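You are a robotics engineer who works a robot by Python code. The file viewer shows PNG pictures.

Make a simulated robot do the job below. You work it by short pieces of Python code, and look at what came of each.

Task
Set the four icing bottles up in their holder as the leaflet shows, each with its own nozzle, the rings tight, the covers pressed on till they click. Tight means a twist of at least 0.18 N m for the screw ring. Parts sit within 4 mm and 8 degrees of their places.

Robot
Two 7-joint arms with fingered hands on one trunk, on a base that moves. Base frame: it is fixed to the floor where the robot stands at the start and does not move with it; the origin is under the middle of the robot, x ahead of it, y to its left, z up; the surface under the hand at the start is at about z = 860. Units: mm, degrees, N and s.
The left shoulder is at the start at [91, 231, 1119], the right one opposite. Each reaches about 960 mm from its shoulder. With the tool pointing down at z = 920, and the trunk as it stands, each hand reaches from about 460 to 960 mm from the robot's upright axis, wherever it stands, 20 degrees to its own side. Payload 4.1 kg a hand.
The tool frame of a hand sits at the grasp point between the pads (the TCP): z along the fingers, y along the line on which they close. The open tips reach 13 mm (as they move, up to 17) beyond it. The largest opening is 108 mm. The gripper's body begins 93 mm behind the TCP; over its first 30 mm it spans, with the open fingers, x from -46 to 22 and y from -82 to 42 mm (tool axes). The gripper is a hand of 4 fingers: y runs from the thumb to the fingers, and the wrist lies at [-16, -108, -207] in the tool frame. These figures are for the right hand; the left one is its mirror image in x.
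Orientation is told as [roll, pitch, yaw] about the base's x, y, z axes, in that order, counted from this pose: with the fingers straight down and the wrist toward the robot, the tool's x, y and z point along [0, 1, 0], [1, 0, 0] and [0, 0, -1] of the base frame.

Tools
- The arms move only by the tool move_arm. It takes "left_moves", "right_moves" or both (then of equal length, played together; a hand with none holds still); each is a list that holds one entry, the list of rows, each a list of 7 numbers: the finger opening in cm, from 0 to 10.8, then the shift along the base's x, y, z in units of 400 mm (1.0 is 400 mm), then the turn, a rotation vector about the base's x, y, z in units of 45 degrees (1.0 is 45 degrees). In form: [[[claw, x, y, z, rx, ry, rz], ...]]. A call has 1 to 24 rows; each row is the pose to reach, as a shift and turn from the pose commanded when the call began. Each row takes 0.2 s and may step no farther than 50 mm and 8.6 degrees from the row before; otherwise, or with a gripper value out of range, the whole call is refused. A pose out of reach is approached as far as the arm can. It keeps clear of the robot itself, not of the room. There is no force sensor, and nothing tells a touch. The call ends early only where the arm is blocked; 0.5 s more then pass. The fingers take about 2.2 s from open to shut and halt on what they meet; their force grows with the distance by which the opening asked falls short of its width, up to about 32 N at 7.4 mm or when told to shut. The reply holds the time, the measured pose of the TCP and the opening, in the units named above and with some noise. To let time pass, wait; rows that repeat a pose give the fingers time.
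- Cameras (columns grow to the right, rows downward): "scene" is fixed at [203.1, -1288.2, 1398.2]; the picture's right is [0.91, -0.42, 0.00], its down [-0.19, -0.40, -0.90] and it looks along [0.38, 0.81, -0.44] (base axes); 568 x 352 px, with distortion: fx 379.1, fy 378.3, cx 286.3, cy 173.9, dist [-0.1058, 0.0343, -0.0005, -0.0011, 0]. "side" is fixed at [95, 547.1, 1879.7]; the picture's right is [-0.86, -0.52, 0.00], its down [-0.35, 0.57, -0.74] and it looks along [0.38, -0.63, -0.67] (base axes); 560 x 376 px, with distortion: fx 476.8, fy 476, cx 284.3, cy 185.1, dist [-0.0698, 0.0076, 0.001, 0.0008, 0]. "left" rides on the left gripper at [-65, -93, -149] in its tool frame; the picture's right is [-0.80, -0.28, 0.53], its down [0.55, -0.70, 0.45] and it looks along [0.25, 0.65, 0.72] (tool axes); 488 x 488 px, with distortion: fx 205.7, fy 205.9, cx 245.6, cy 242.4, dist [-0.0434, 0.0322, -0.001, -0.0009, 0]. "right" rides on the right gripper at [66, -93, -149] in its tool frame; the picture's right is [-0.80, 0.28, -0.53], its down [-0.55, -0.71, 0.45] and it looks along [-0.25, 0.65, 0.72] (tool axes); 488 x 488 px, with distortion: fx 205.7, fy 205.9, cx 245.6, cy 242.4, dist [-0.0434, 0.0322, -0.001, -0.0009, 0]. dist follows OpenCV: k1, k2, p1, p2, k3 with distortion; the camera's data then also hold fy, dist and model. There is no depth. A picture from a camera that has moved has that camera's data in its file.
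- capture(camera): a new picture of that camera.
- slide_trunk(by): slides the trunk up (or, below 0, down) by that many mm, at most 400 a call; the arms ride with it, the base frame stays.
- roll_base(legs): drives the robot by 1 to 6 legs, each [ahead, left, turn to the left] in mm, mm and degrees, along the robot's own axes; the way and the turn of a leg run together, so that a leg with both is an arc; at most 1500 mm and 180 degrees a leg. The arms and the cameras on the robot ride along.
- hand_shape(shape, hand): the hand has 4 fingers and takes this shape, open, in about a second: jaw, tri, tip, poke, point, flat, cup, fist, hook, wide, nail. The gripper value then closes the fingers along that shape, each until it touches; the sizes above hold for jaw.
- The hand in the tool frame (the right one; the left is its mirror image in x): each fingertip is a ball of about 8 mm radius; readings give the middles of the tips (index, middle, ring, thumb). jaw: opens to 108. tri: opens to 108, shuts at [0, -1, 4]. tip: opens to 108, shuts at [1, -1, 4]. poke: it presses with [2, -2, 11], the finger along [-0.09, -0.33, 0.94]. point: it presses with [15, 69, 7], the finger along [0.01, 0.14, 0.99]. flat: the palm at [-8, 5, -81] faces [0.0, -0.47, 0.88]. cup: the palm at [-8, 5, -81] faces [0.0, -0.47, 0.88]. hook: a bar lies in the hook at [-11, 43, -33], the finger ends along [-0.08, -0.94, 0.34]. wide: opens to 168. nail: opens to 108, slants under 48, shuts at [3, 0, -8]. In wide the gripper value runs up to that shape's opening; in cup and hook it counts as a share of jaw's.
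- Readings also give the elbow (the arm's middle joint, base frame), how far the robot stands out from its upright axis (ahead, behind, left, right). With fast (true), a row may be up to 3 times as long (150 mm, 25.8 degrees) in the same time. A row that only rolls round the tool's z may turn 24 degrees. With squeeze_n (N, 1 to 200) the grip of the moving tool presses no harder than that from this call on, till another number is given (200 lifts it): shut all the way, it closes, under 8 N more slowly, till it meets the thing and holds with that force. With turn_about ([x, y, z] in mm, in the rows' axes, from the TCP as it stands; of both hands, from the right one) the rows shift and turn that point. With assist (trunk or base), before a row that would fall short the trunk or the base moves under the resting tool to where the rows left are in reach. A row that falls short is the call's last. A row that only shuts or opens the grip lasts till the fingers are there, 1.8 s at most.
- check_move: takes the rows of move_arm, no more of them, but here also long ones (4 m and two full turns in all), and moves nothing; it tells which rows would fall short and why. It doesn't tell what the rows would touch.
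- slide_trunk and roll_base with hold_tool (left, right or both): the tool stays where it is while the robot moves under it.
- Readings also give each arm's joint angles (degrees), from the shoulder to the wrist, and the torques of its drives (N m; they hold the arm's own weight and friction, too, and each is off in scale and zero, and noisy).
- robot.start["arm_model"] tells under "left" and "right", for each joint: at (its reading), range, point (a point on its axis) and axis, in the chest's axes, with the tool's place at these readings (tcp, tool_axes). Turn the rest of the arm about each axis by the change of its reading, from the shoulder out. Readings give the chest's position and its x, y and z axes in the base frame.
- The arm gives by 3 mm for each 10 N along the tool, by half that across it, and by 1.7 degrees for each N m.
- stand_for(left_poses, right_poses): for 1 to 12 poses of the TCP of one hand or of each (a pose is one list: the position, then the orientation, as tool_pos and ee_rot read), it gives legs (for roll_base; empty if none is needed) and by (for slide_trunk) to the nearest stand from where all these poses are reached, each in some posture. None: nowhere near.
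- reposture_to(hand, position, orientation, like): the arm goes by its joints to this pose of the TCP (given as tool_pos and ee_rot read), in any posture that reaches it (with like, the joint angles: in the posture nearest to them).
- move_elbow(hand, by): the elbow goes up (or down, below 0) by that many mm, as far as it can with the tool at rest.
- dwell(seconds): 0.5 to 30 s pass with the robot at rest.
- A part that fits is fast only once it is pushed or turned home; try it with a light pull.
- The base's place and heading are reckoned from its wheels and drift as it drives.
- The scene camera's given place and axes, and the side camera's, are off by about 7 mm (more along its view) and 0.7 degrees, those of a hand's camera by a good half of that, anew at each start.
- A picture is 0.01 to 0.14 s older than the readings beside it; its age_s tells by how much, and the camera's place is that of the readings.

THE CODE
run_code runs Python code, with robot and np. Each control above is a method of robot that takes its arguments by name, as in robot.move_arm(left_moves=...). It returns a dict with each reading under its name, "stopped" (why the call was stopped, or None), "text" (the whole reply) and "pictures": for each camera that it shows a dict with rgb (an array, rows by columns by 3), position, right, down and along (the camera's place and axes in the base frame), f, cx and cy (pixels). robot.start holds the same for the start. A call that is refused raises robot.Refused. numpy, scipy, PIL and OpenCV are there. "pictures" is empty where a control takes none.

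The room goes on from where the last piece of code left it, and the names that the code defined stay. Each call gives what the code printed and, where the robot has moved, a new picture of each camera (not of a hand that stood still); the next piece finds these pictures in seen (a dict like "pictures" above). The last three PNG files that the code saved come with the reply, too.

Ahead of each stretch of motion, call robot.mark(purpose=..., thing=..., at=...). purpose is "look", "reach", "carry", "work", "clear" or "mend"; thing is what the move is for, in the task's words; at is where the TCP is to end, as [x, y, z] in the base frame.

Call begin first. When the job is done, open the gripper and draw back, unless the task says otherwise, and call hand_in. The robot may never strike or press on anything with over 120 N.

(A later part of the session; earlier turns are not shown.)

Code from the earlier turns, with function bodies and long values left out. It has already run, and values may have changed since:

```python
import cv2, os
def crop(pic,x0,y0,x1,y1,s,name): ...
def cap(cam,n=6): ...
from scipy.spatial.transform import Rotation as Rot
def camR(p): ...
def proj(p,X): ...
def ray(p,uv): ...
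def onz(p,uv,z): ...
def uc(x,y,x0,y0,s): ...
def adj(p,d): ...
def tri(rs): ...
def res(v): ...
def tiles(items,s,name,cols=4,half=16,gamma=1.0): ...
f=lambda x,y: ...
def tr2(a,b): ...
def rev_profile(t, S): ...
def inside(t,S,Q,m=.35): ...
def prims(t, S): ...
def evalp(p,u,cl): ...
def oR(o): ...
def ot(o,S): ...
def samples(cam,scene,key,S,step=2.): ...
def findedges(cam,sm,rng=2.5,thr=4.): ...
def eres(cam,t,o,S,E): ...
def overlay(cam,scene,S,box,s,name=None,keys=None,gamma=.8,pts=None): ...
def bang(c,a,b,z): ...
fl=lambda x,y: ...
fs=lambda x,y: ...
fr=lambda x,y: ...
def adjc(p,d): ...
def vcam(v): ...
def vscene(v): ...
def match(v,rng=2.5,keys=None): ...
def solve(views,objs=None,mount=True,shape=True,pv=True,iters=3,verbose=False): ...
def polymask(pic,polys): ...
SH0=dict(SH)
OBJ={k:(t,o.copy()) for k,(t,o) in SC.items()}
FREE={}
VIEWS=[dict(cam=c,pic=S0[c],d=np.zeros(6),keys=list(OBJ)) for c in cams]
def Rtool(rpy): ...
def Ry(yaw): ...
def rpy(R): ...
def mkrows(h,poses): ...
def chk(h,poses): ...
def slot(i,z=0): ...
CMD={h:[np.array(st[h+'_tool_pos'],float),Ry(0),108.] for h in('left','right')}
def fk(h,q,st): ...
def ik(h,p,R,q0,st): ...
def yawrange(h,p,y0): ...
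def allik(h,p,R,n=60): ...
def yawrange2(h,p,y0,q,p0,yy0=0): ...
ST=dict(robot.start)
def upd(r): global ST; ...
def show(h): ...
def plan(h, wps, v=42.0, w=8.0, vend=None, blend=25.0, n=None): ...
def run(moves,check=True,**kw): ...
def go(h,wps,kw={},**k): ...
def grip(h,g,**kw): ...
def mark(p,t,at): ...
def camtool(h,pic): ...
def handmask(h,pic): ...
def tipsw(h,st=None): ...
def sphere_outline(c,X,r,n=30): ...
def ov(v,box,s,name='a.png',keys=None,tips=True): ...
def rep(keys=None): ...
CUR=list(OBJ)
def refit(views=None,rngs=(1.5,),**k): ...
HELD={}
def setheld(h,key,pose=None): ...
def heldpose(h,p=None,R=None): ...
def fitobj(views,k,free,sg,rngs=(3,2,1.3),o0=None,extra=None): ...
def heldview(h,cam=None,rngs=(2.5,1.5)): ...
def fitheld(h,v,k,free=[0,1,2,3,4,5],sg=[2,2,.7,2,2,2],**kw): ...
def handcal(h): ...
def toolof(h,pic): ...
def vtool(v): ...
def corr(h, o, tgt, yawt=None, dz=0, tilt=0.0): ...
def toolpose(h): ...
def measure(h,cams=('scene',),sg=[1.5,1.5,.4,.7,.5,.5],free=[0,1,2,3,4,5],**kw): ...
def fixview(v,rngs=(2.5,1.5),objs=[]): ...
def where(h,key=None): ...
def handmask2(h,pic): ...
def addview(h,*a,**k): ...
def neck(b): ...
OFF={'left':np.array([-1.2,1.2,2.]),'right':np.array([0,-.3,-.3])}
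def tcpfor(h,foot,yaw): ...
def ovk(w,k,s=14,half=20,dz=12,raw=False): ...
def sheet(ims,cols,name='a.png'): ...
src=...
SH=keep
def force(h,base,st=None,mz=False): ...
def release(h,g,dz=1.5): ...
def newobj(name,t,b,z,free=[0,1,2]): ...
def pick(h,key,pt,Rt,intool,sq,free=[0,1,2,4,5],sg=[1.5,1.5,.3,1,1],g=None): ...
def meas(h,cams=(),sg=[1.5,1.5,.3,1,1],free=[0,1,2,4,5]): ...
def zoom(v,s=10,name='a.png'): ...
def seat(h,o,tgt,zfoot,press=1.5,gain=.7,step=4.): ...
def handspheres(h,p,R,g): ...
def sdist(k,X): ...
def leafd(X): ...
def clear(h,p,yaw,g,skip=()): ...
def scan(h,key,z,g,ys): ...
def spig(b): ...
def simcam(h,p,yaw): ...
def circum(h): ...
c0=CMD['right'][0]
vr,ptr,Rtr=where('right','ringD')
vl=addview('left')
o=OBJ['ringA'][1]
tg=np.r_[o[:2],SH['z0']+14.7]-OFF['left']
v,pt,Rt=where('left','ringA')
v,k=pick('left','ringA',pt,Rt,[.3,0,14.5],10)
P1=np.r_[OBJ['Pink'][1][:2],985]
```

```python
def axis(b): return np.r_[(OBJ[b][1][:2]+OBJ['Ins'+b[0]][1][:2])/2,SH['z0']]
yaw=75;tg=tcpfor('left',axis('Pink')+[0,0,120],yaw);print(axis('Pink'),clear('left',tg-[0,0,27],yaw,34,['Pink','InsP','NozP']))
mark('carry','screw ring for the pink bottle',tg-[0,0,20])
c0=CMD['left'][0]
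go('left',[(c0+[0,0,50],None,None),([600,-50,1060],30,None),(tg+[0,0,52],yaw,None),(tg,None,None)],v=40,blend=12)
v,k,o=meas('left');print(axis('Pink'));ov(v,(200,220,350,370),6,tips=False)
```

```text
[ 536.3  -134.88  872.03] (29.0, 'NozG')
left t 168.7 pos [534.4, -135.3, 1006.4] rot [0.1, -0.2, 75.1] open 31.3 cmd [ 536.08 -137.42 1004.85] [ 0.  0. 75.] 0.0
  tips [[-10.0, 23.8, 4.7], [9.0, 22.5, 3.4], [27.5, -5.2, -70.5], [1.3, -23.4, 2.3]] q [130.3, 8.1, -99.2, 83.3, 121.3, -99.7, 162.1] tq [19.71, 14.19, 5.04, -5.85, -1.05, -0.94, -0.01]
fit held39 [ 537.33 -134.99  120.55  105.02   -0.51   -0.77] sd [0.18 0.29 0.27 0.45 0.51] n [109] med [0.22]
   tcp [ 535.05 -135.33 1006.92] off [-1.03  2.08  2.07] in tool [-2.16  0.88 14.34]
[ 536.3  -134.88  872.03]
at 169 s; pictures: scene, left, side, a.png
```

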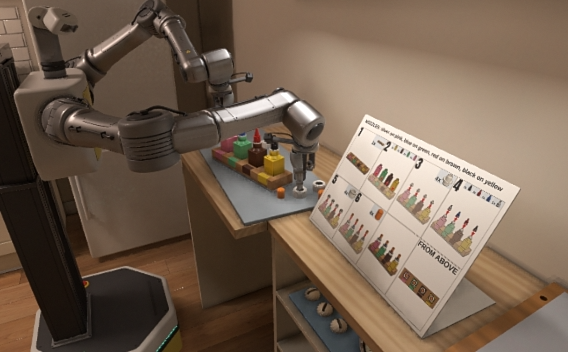

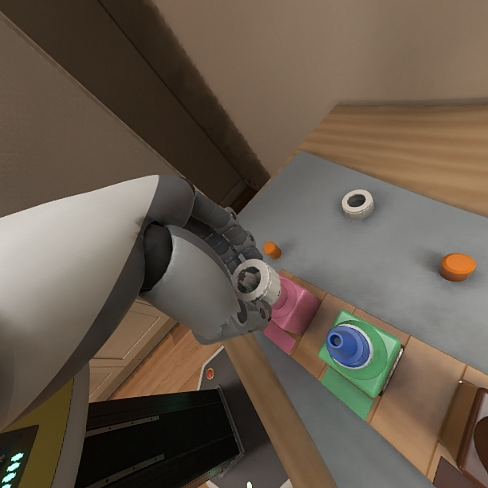

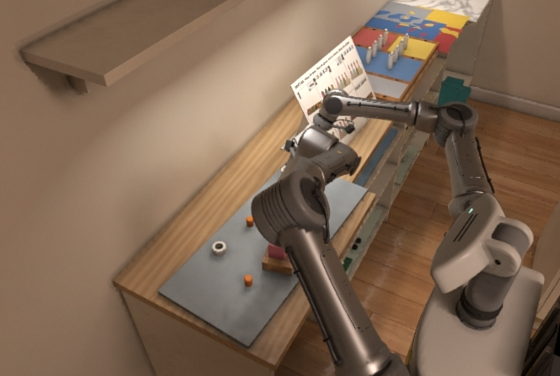

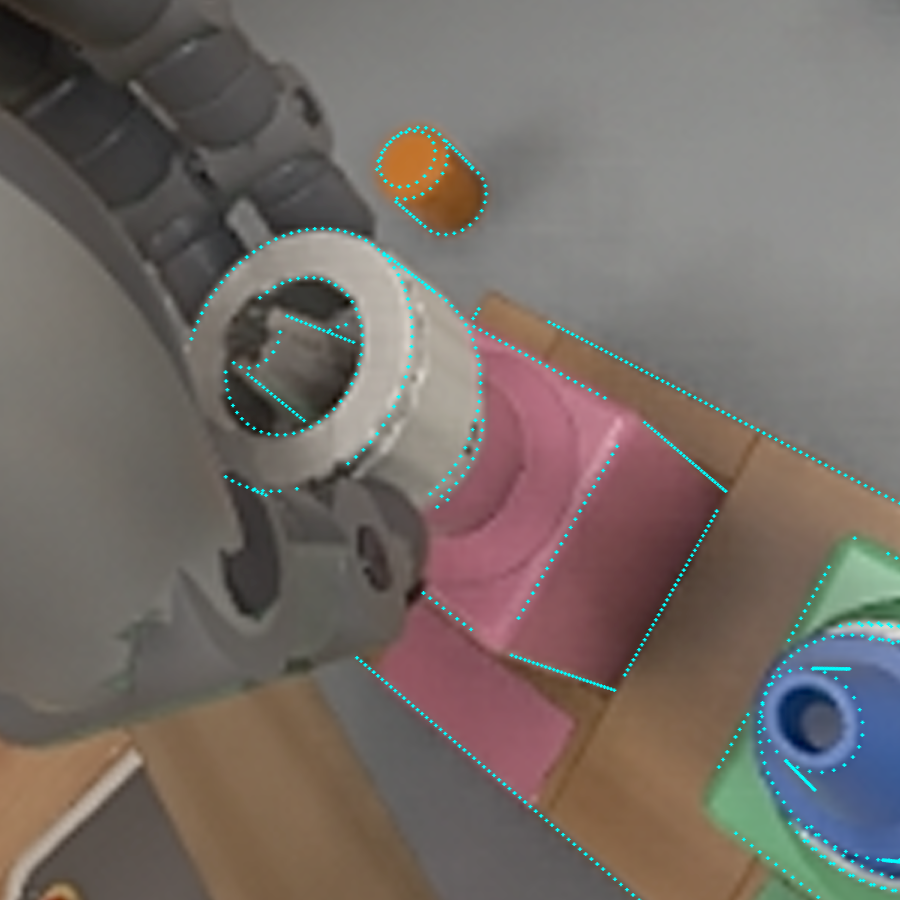

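```python
base=np.array(ST['left_joint torques'])
F=seat('left',o,axis('Pink'),103,press=0,gain=.8,step=3.5)
v,k,o=meas('left',sg=[1.5,1.5,.5,1,1]);zoom(v,7)
```

```text
left t 170.6 pos [533.7, -135.6, 993.6] rot [-0.2, -0.1, 75.0] open 31.0 cmd [ 535.26 -137.33  987.3 ] [ 0.  0. 75.] 0.0
  tips [[-10.0, 23.8, 4.7], [9.0, 22.5, 3.4], [27.5, -5.2, -70.5], [1.3, -23.4, 2.3]] q [129.4, 7.8, -99.7, 83.9, 120.5, -98.5, 163.0] tq [14.47, 11.04, 3.05, -3.57, -0.09, -0.07, -0.06]
F [-1.12 -1.23 11.3 ]
fit held40 [ 536.36 -132.68  107.18  104.79    0.05   -1.77] sd [0.17 0.38 0.4  0.57 0.51] n [99] med [0.25]
   tcp [ 533.98 -134.52  993.49] off [-1.28  2.81  6.19] in tool [-1.72  2.4  14.29]
at 171 s; pictures: scene, left, side, a.png
```

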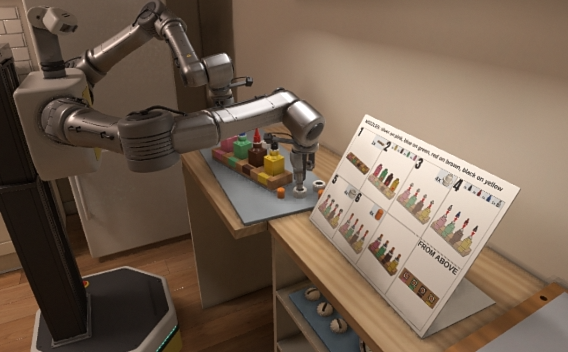

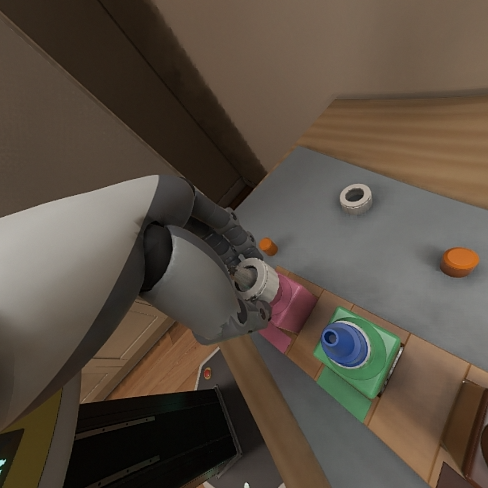

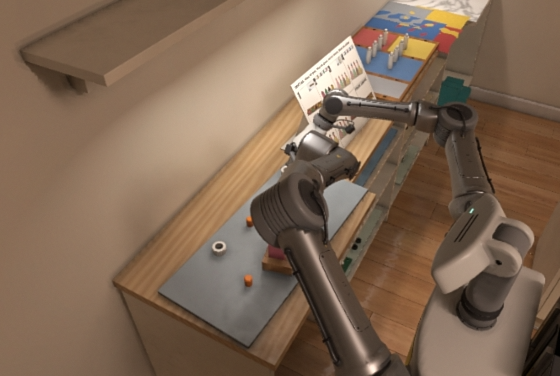

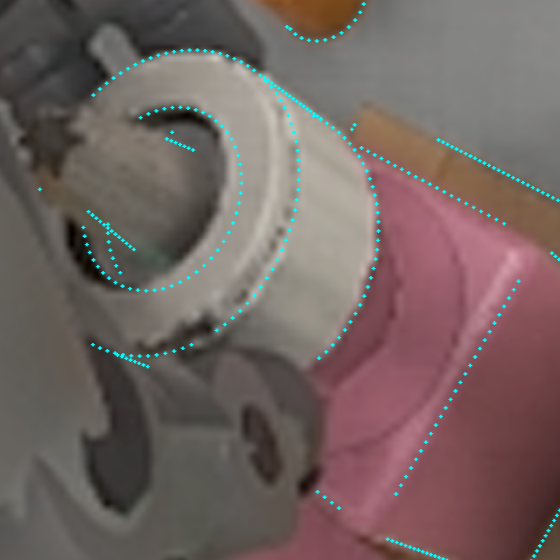

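```python
o[:]=heldpose('left',*vtool(v));o[:2]=axis('Pink')[:2];o[2]=110.5
o=fitheld('left',v,k,free=[0,1,2,4,5],sg=[2,2,3,2,2],rngs=(2,1.5,1.2));print(axis('Pink'))
vs=addview('scene',keys=CUR+[k],store=False,n=6);vd=addview('side',keys=CUR+[k],store=False,n=3);vr=addview('right',keys=CUR+[k],store=False)
a=ov(v,(220,245,320,345),8,None,tips=False);b=ov(v,(220,245,320,345),8,None,tips=False,keys=[])
sheet([a,b],2)
w=VIEWS[-3];ov(w,(225,250,305,330),10,'b.png',keys=[],tips=False)
ov(vr,(90,0,250,110),6,'c.png',keys=[],tips=False)
```

```text
fit held40 [ 536.37 -132.81  107.3   104.79   -0.83   -2.02] sd [0.18 0.6  0.69 0.63 0.61] n [99] med [0.27]
[ 536.3  -134.88  872.03]
at 171 s; pictures: a.png, b.png, c.png
```

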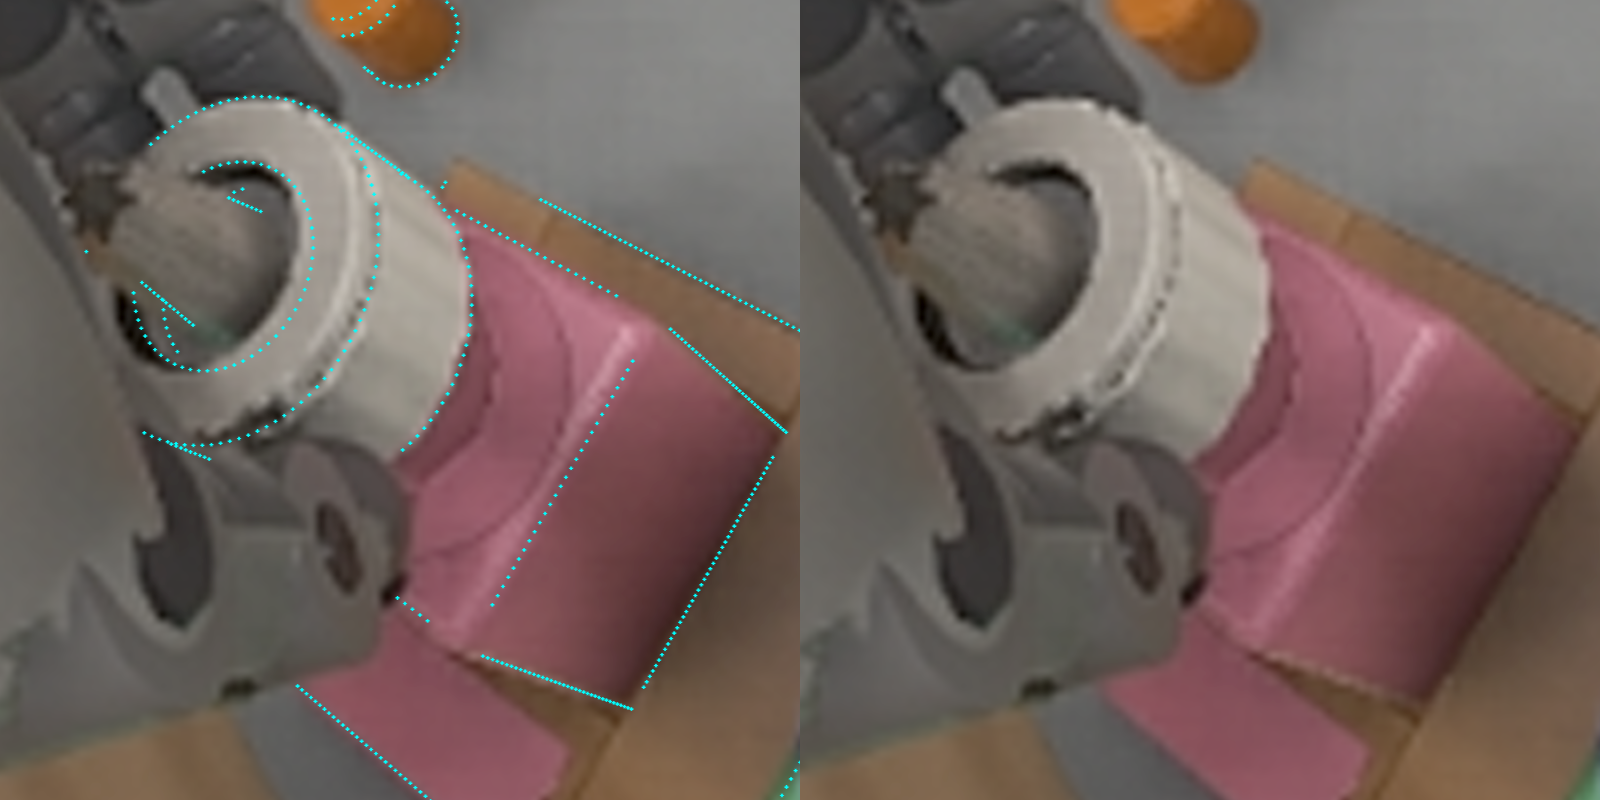

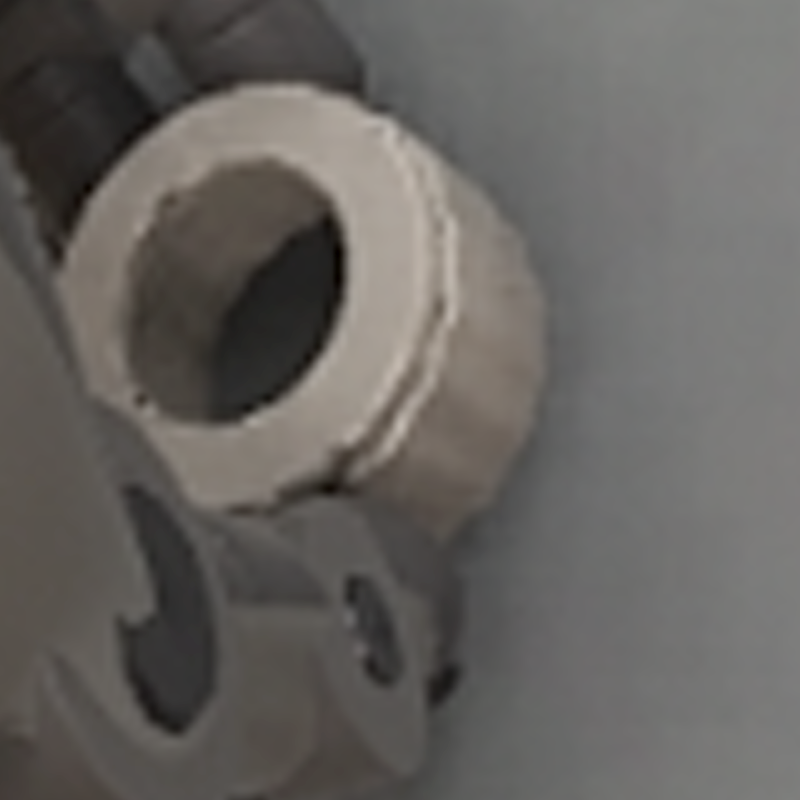

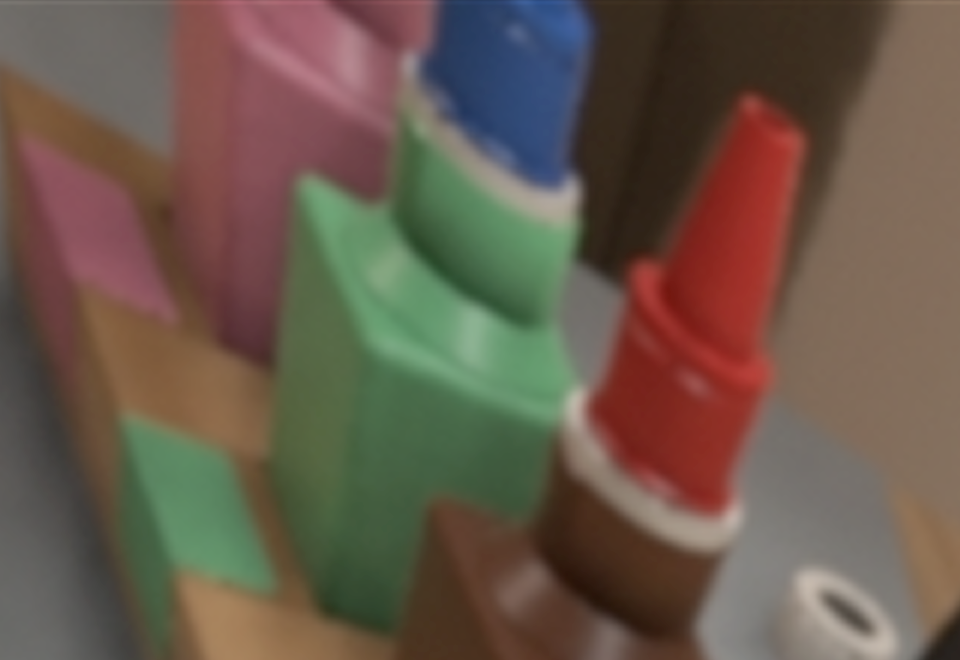

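```python
c=vcam(v);z0=SH['z0']
print('tip',[onz(c,np.array([97,198])/8+[220,245],z0+z)[:2] for z in (148,149.2,150.5)])
print('hole',[onz(c,np.array([208,266])/8+[220,245],z0+z)[:2] for z in (126,128,130)])
w=VIEWS[-2];cw=vcam(w)
a=ov(w,(225,255,285,315),12,None,tips=False,keys=[]);b=ov(v,(215,250,275,310),12,None,tips=False,keys=[])
sheet([a,b],2)
print(v['d'],w['d'],{k_:len(e) for k_,e in v['E'].items()})
vq=addview('left',store=False);vq['d']=v['d'].copy();oo=OBJ['Pink'][1].copy();fitobj([vq],'Pink',[0,1,3],[2,2,3],rngs=(2,1.3));OBJ['Pink'][1][:]=oo;print(oo)
```

```text
tip [array([ 534.92, -132.75]), array([ 535.26, -133.81]), array([ 535.63, -134.95])]
hole [array([ 534.19, -130.76]), array([ 534.68, -132.27]), array([ 535.17, -133.78])]
[-0.08  0.76  0.82 -0.13 -0.35  0.1   0.  ] [ 0.02 -0.4  -0.24  0.02  0.11 -0.01  0.  ] {'cov1': 5, 'cov2': 5, 'ringB': 5, 'hold': 6, 'Pink': 5, 'Green': 8, 'Brown': 3, 'InsG': 2, 'NozG': 7, 'NozP': 3}
fit Pink [ 535.07 -134.37    8.     16.57    0.      0.  ] sd [0.17 0.15 0.66] n [81] med [0.26]
[ 535.91 -134.84    8.     16.55    0.      0.  ]
at 171 s; pictures: a.png
```

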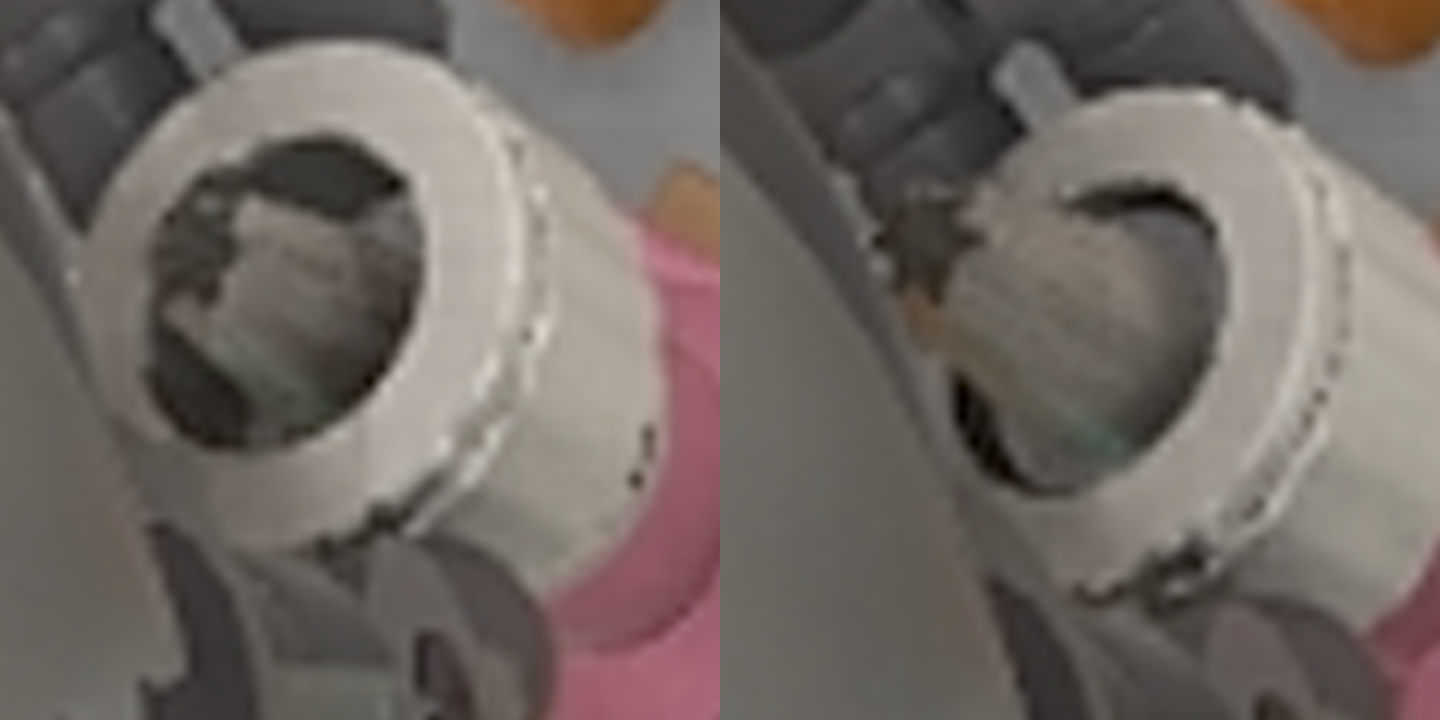

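```python
src=src.replace("P+=[('c',S['rr'],S['rH'],1),('c',S['rir'],S['rH'],1),('c',S['rr'],0,.3)]","P+=[('c',S['rr'],S['rH'],.15),('c',S['rir'],S['rH'],1.5),('c',S['rr'],0,.8)]")
keep=dict(SH);exec(src);SH=keep
mark('mend','screw ring for the pink bottle',CMD['left'][0]+[1,-1,7])
c0,R0,_=CMD['left']
run({'left':[(c0+[0,0,4],R0,0),(c0+[.8,-1,6.5],R0,0),(c0+[1,-1.2,6.5],R0,0)]},check=False);show('left');print(force('left',base))
HELD['left']['p']=np.array([-2,.9,12.8])
v,k,o=meas('left',sg=[1.5,1.5,1,3,3]);print(axis('Pink'))
sheet([ov(v,(220,245,300,325),9,None,tips=False),ov(v,(220,245,300,325),9,None,tips=False,keys=[])],2)
```

```text
left t 171.7 pos [533.5, -137.4, 995.9] rot [0.1, -0.2, 75.1] open 30.6 cmd [ 536.26 -138.53  993.8 ] [ 0.  0. 75.] 0
  tips [[-10.0, 23.8, 4.7], [9.0, 22.5, 3.4], [27.5, -5.2, -70.5], [1.3, -23.4, 2.3]] q [129.6, 7.6, -99.5, 83.6, 120.8, -99.0, 162.8] tq [20.4, 14.23, 4.99, -5.27, -1.0, -0.87, 0.07]
[-0.13  0.05  0.42]
fit held41 [ 537.46 -137.8   113.59  104.9    -2.1    -1.53] sd [0.15 0.43 0.59 0.67 0.53] n [106] med [0.25]
   tcp [ 534.74 -136.33  996.02] off [-1.52  2.2   2.22] in tool [-3.05 -0.75 10.38]
[ 536.3  -134.88  872.03]
at 172 s; pictures: scene, side, a.png
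```

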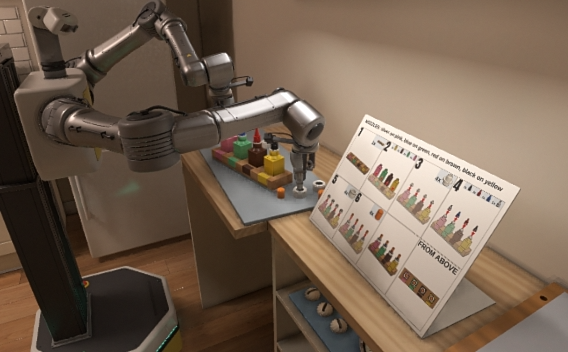

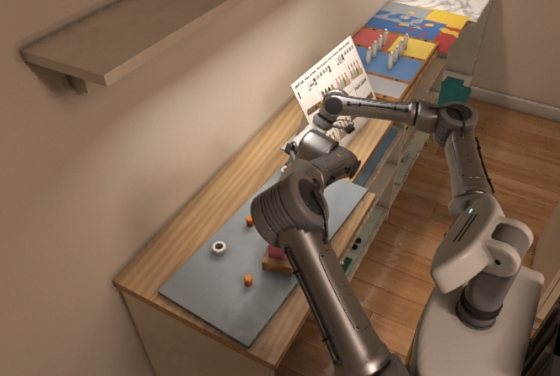

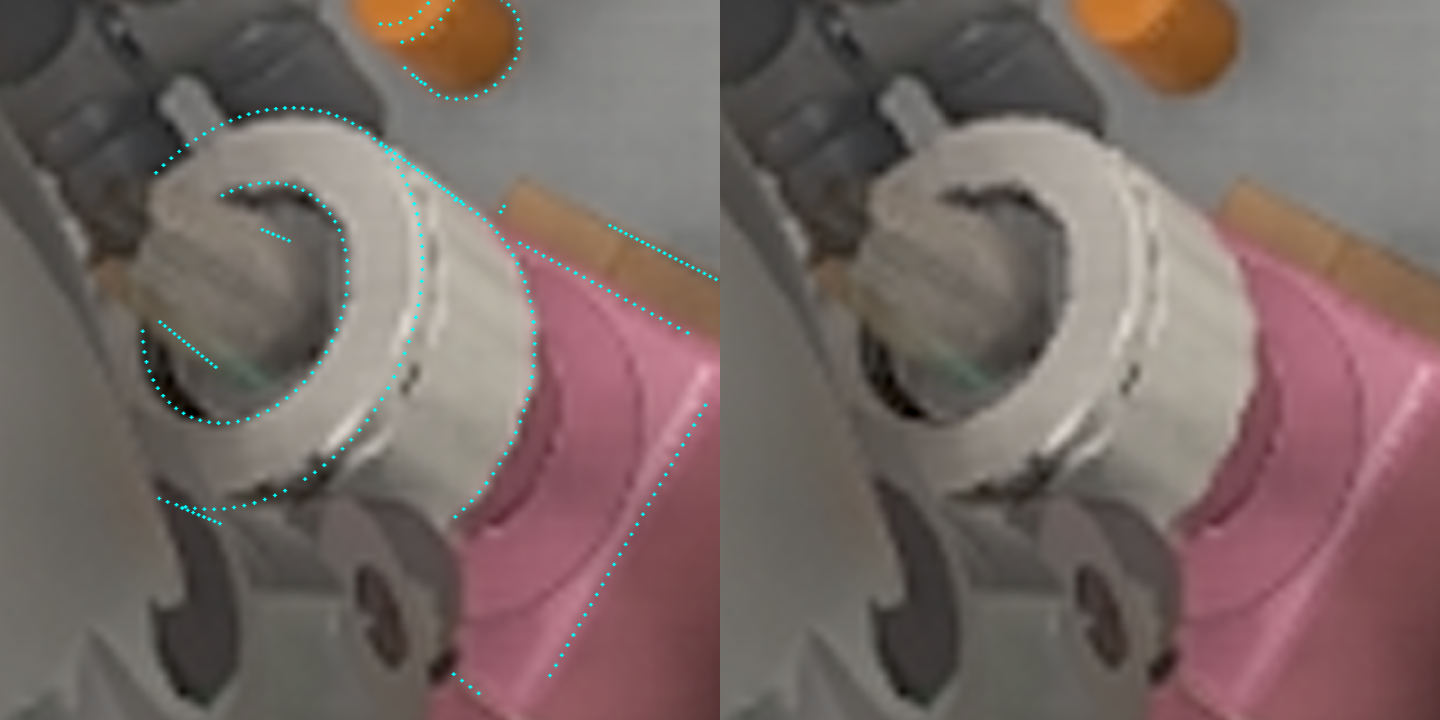

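```python
def circ(xy,r,z,n=60): u=np.arange(n)*2*np.pi/n;return np.c_[xy[0]+r*np.cos(u),xy[1]+r*np.sin(u),np.full(n,SH['z0']+z)]
def drawc(v,box,s,cs,gamma=.8):
    c=vcam(v);t=overlay(c,{},SH,box,s,gamma=gamma)
    for P_,col in cs:
        for q in (proj(c,P_)-box[:2])*s: cv2.circle(t,(int(q[0]*16),int(q[1]*16)),22,col,-1,cv2.LINE_AA,4)
    return t
xy=(535.5,-134.5)
cs=[(circ(xy,7,125.1),(255,0,0)),(circ(xy,10.3,125.1),(0,255,0)),(circ(xy,3.6,149.2,24),(255,0,0)),(circ(xy,13.8,106.4),(0,0,255)),(circ(xy,13.8,93),(0,255,255)),(circ(xy,20,84),(255,255,0))]
vv=[w for w in VIEWS if w['cam']=='left'][-3:]
sheet([drawc(w,(220,250,300,325),7,cs) for w in vv],3)
w=vr;sheet([drawc(w,(150,10,250,110),9,[(circ(OBJ['NozB'][1][:2],r,z),col) for r,z,col in[(7,125.1,(255,255,0)),(10.3,125.1,(0,255,0)),(3.6,149.2,(255,255,0)),(13.4,109.3,(0,0,255)),(13.8,93,(0,255,255))]])],1,'b.png')
```

```text
at 172 s; pictures: a.png, b.png
```

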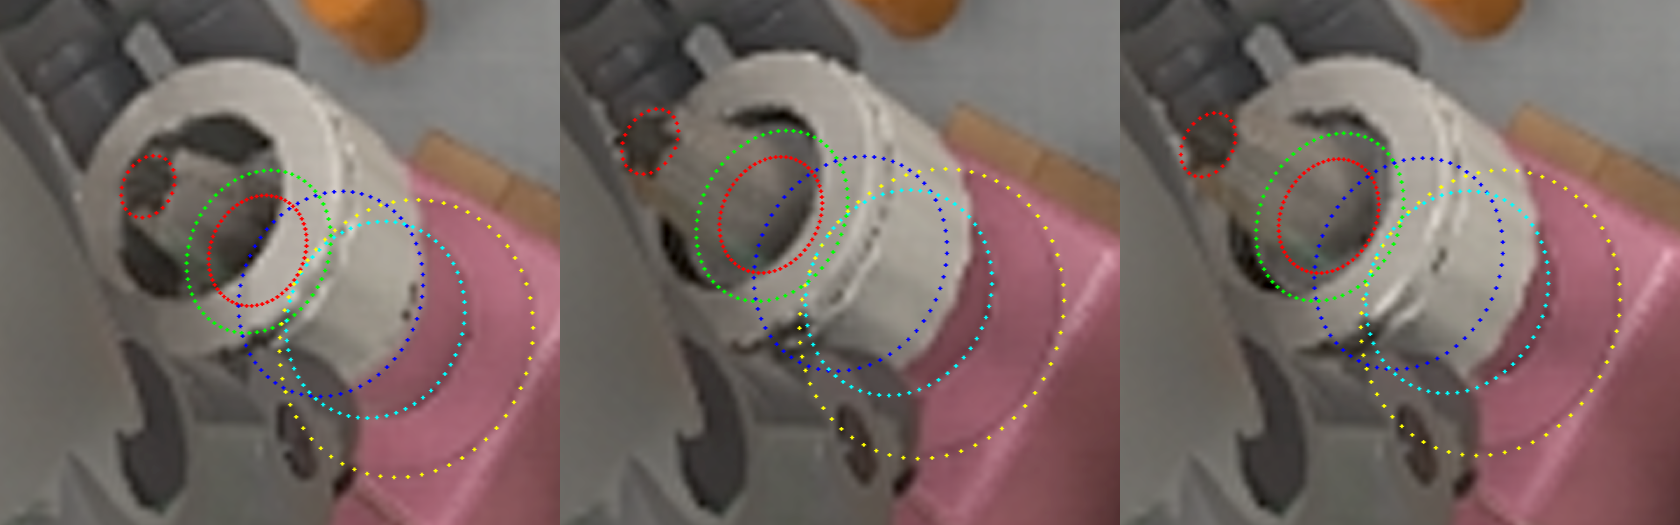

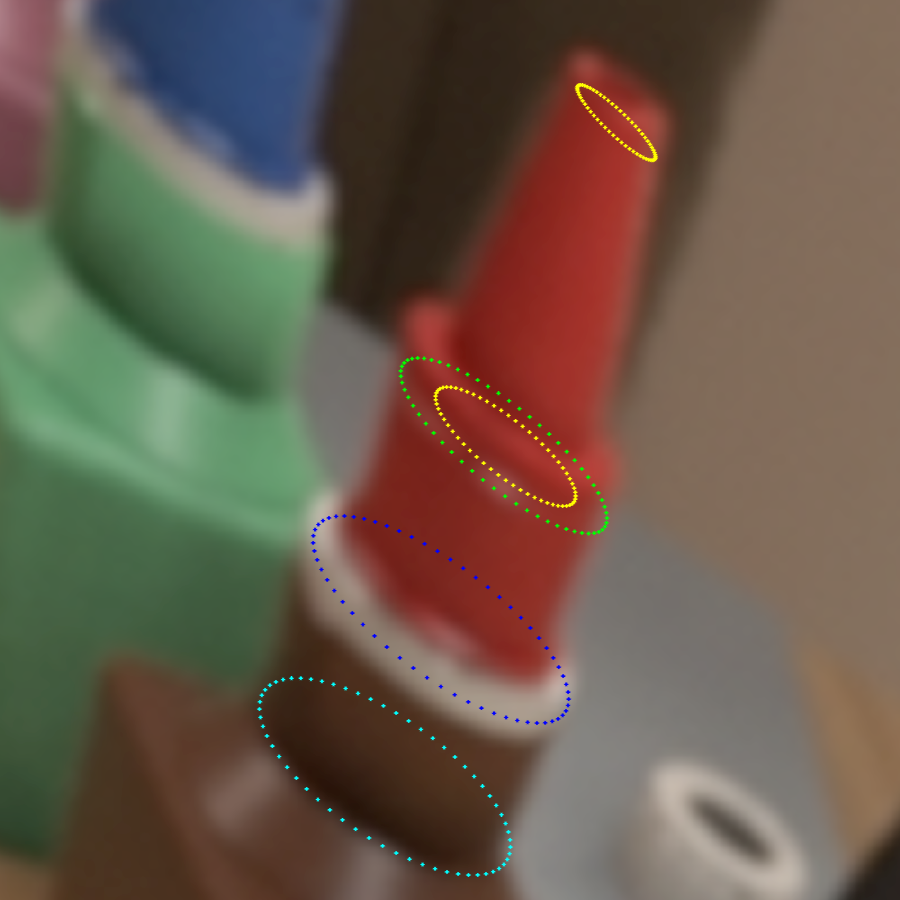

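```python
SH['nsh']=SH0['nsh']=18.2;SH['ncr']=SH0['ncr']=7.
def fingercon(h,p,R,c=None,s=.4):
    c=circum(h)[0] if c is None else np.array(c);Xf=p+R@np.r_[c,3.6]
    def ex(o):
        Q=oR(o).T@(Xf-ot(o,SH));return Q[:2]/s
    return ex
def topof(o,H): return ot(o,SH)+oR(o)@[0,0,H]
p,R=vtool(v);print(circum('left'))
o[:]=heldpose('left',p,R);o[2]=111
o=fitheld('left',v,k,free=[0,1,2,4,5],sg=[2,2,2,3,3],rngs=(2,1.3),extra=fingercon('left',p,R,[-1.6,.7]))
HELD['left'].update(p=R.T@(ot(o,SH)-p),R=R.T@oR(o));print('top',topof(o,19),HELD['left']['p'])
c=vcam(v);print('tip',[onz(c,np.array([1208-1120,145])/7+[220,250],z0+z)[:2] for z in (149.2,150.3)])
sheet([ov(v,(220,245,300,325),9,None,tips=False)],1)
```

```text
(array([-2.03,  0.75]), np.float64(24.383644654230775))
fit held41 [ 537.29 -136.96  112.09  104.9    -2.54   -1.59] sd [0.15 0.33 0.52 0.7  0.53] n [108] med [0.31]
top [ 536.76 -136.12 1003.09] [-2.67  0.01 11.89]
tip [array([ 535.5 , -134.64]), array([ 535.83, -135.62])]
at 172 s; pictures: a.png
```

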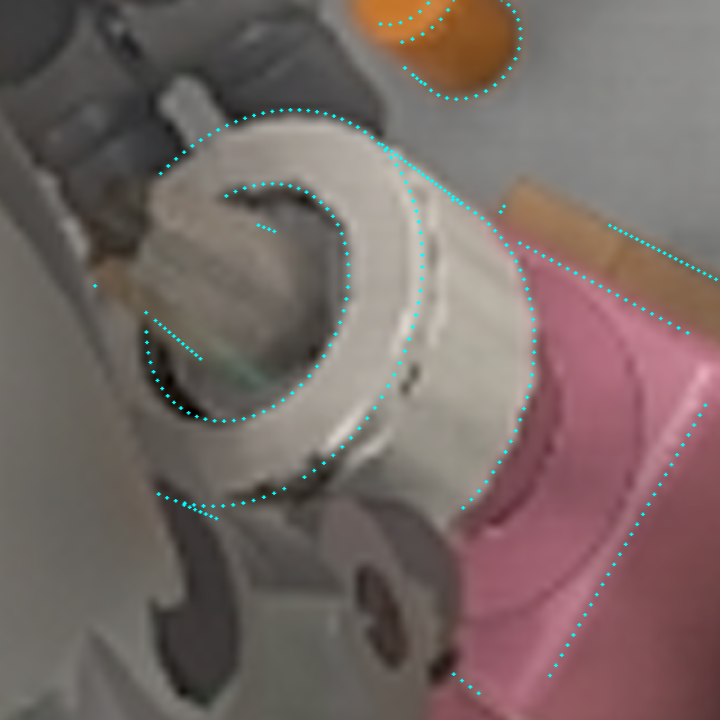

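```python
def pose_about(h,pivot,rv,shift):
    c0,R0,_=CMD[h];dR=Rot.from_rotvec(rv,degrees=True);pv=np.array(pivot)-OFF[h]
    return pv+dR.apply(c0-pv)+shift,dR.as_matrix()@R0
mark('carry','screw ring for the pink bottle',CMD['left'][0]+[0,0,-12])
piv=topof(o,19);sh=np.array([-.6,.7,0])
rows=[pose_about('left',piv,[1.6,1.1,0],sh+[0,0,z])+(0,) for z in (-.3,-2,-3.5,-5)]
run({'left':rows},check=False);show('left');print(force('left',base))
def measring(h,c=None,sg=[1.5,1.5,1,2,2]):
    v,k=heldview(h);p,R=vtool(v);OBJ[k][1][:]=heldpose(h,p,R)
    o=fitheld(h,v,k,free=[0,1,2,4,5],sg=sg,rngs=(2.5,1.3),extra=fingercon(h,p,R,c))
    HELD[h].update(p=R.T@(ot(o,SH)-p),R=R.T@oR(o));print('   tcp',p,'off',p-CMD[h][0],'in tool',HELD[h]['p'],'top',topof(o,19))
    return v,k,o
v,k,o=measring('left',[-1.7,.7]);sheet([ov(v,(220,245,300,325),8,None,tips=False,keys=[])],1)
```

```text
left t 173.0 pos [533.6, -137.0, 992.5] rot [1.5, -1.2, 74.9] open 30.6 cmd [ 535.51 -137.62  988.83] [ 1.48 -1.26 74.98] 0
  tips [[-9.7, 22.3, 3.9], [9.0, 21.5, 3.9], [27.5, -5.2, -70.5], [0.9, -24.2, 2.7]] q [128.9, 6.6, -99.6, 82.0, 121.0, -100.4, 161.6] tq [18.15, 12.36, 3.94, -4.55, -0.36, -0.46, -0.05]
[ 0.25 -0.66  5.79]
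fit held42 [ 537.18 -136.03  108.51  104.94   -0.54   -0.81] sd [0.15 0.32 0.41 0.65 0.52] n [110] med [0.26]
   tcp [ 534.91 -136.22  992.99] off [-0.6   1.39  4.16] in tool [-2.52  0.51 12.39] top [ 536.92 -135.85  999.54]
at 173 s; pictures: scene, left, side, a.png
```

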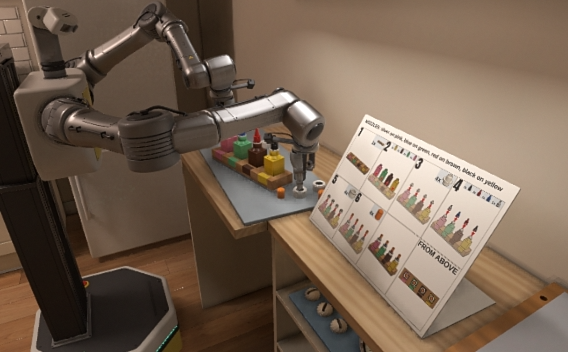

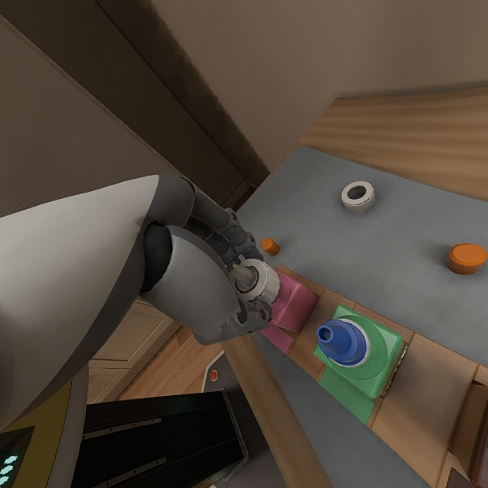

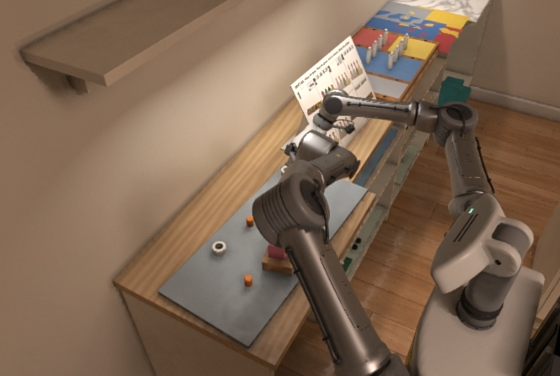

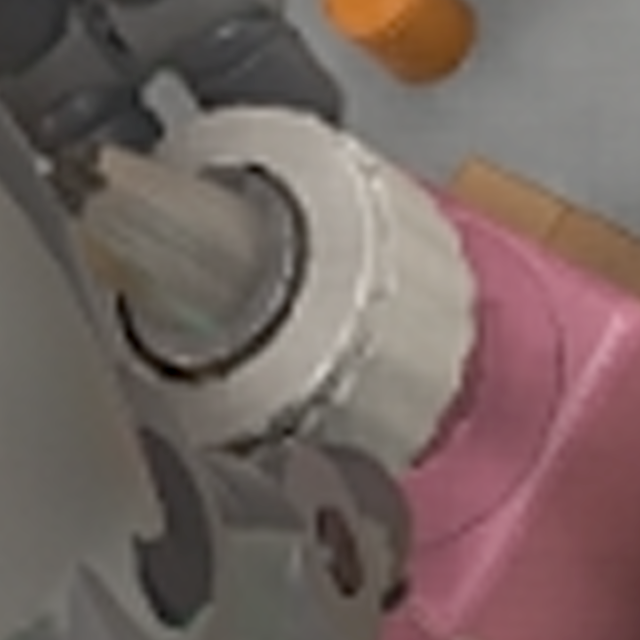

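```python
oo=OBJ['Pink'][1].copy();vr=addview('right',keys=CUR+[k],skip=[k],store=False);fixview(vr)
fitobj([v,vr],'Pink',[0,1,3,4,5],[2,2,3,1.5,1.5],rngs=(2,1.3));ob=OBJ['Pink'][1].copy();OBJ['Pink'][1][:]=oo;print('neck',topof(ob,98.4))
c=vcam(v);print('tip',[onz(c,np.array([75,180])/8+[220,245],z0+z)[:2] for z in (149.2,150.3)],v['d'])
xy=(535.8,-134.8)
cs=[(circ(xy,10.3,127.8),(0,255,0)),(circ(xy,3.6,149.8,24),(255,0,0)),(circ(xy,13.8,93),(0,255,255)),(circ(xy,20,84),(255,255,0))]
sheet([drawc(v,(220,250,310,335),9,cs)],1)
vs=addview('scene',keys=CUR+[k],store=False,n=8)
sheet([ov(vs,(205,105,255,155),12,None,keys=[]),ov(vs,(205,105,255,155),12,None)],2,'b.png')
```

```text
fit Pink [ 535.83 -136.86    8.     16.26   -2.08    0.08] sd [0.47 0.83 0.53 0.57 0.39] n [73, 30] med [0.21, 0.47]
neck [ 535.96 -133.29  978.37]
tip [array([ 536.53, -133.28]), array([ 536.9 , -134.36])] [-0.13 -0.97 -0.24  0.22  0.09 -0.16  0.  ]
at 173 s; pictures: a.png, b.png
```

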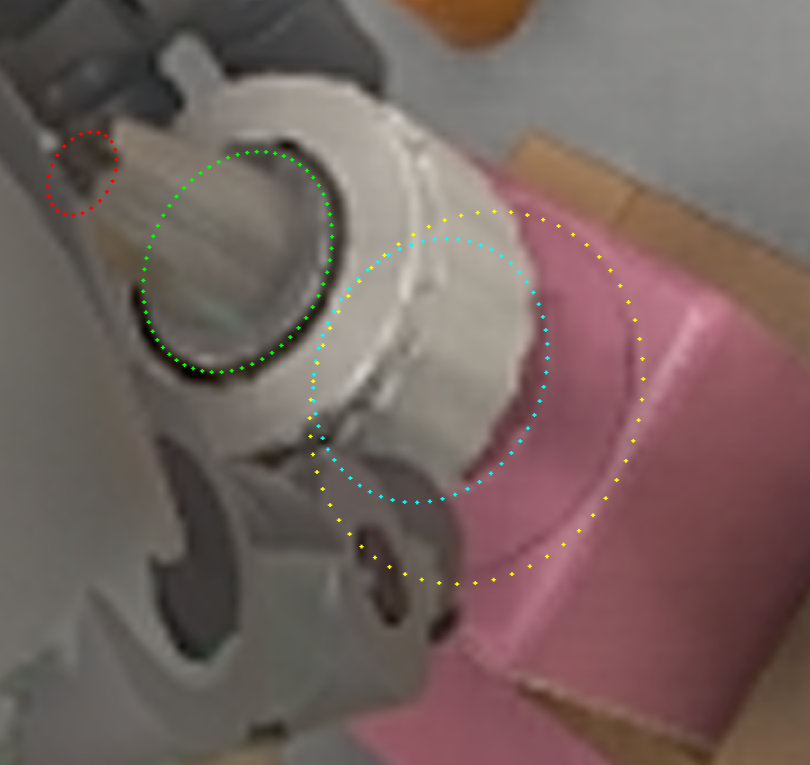

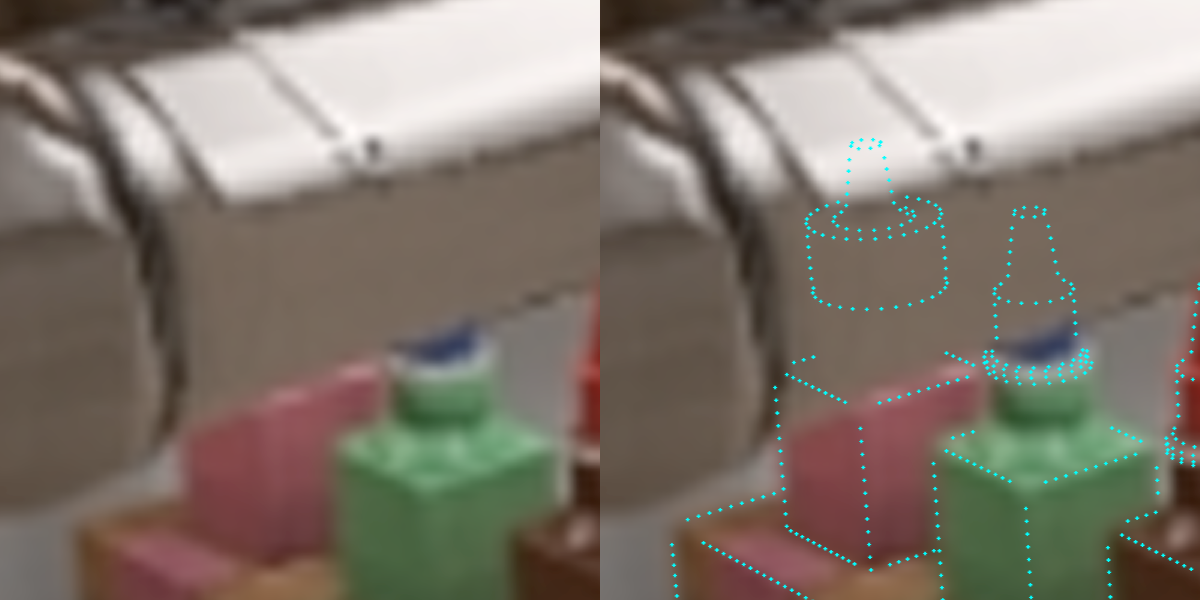

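```python
lw=[w for w in VIEWS if w['cam']=='left' and 'st' in w and w['st']['time']>22 and w['st']['time']<25][0]
def rectify(pic,u0,u1,v0,v1,s,gamma=1.):
    A=np.array([605.6,-572.5,865.6]);B=np.array([751.,-572.2,1124.]);e1=np.array([-5,-417,0.]);e1/=np.linalg.norm(e1);e2=(A-B)/np.linalg.norm(A-B)
    U,V=np.meshgrid(np.arange(u0,u1,1/s),np.arange(v0,v1,1/s));q=proj(pic,B+U[...,None]*e1+V[...,None]*e2).astype(np.float32)
    return cv2.remap(pic['rgb'],q[...,0],q[...,1],cv2.INTER_LANCZOS4)
sheet([rectify(vcam(VIEWS[2]),0,420,150,300,3.5),rectify(vcam(lw),0,420,150,300,3.5),rectify(vcam(vr),0,420,150,300,3.5)],1)
```

```text
at 173 s; pictures: a.png
```

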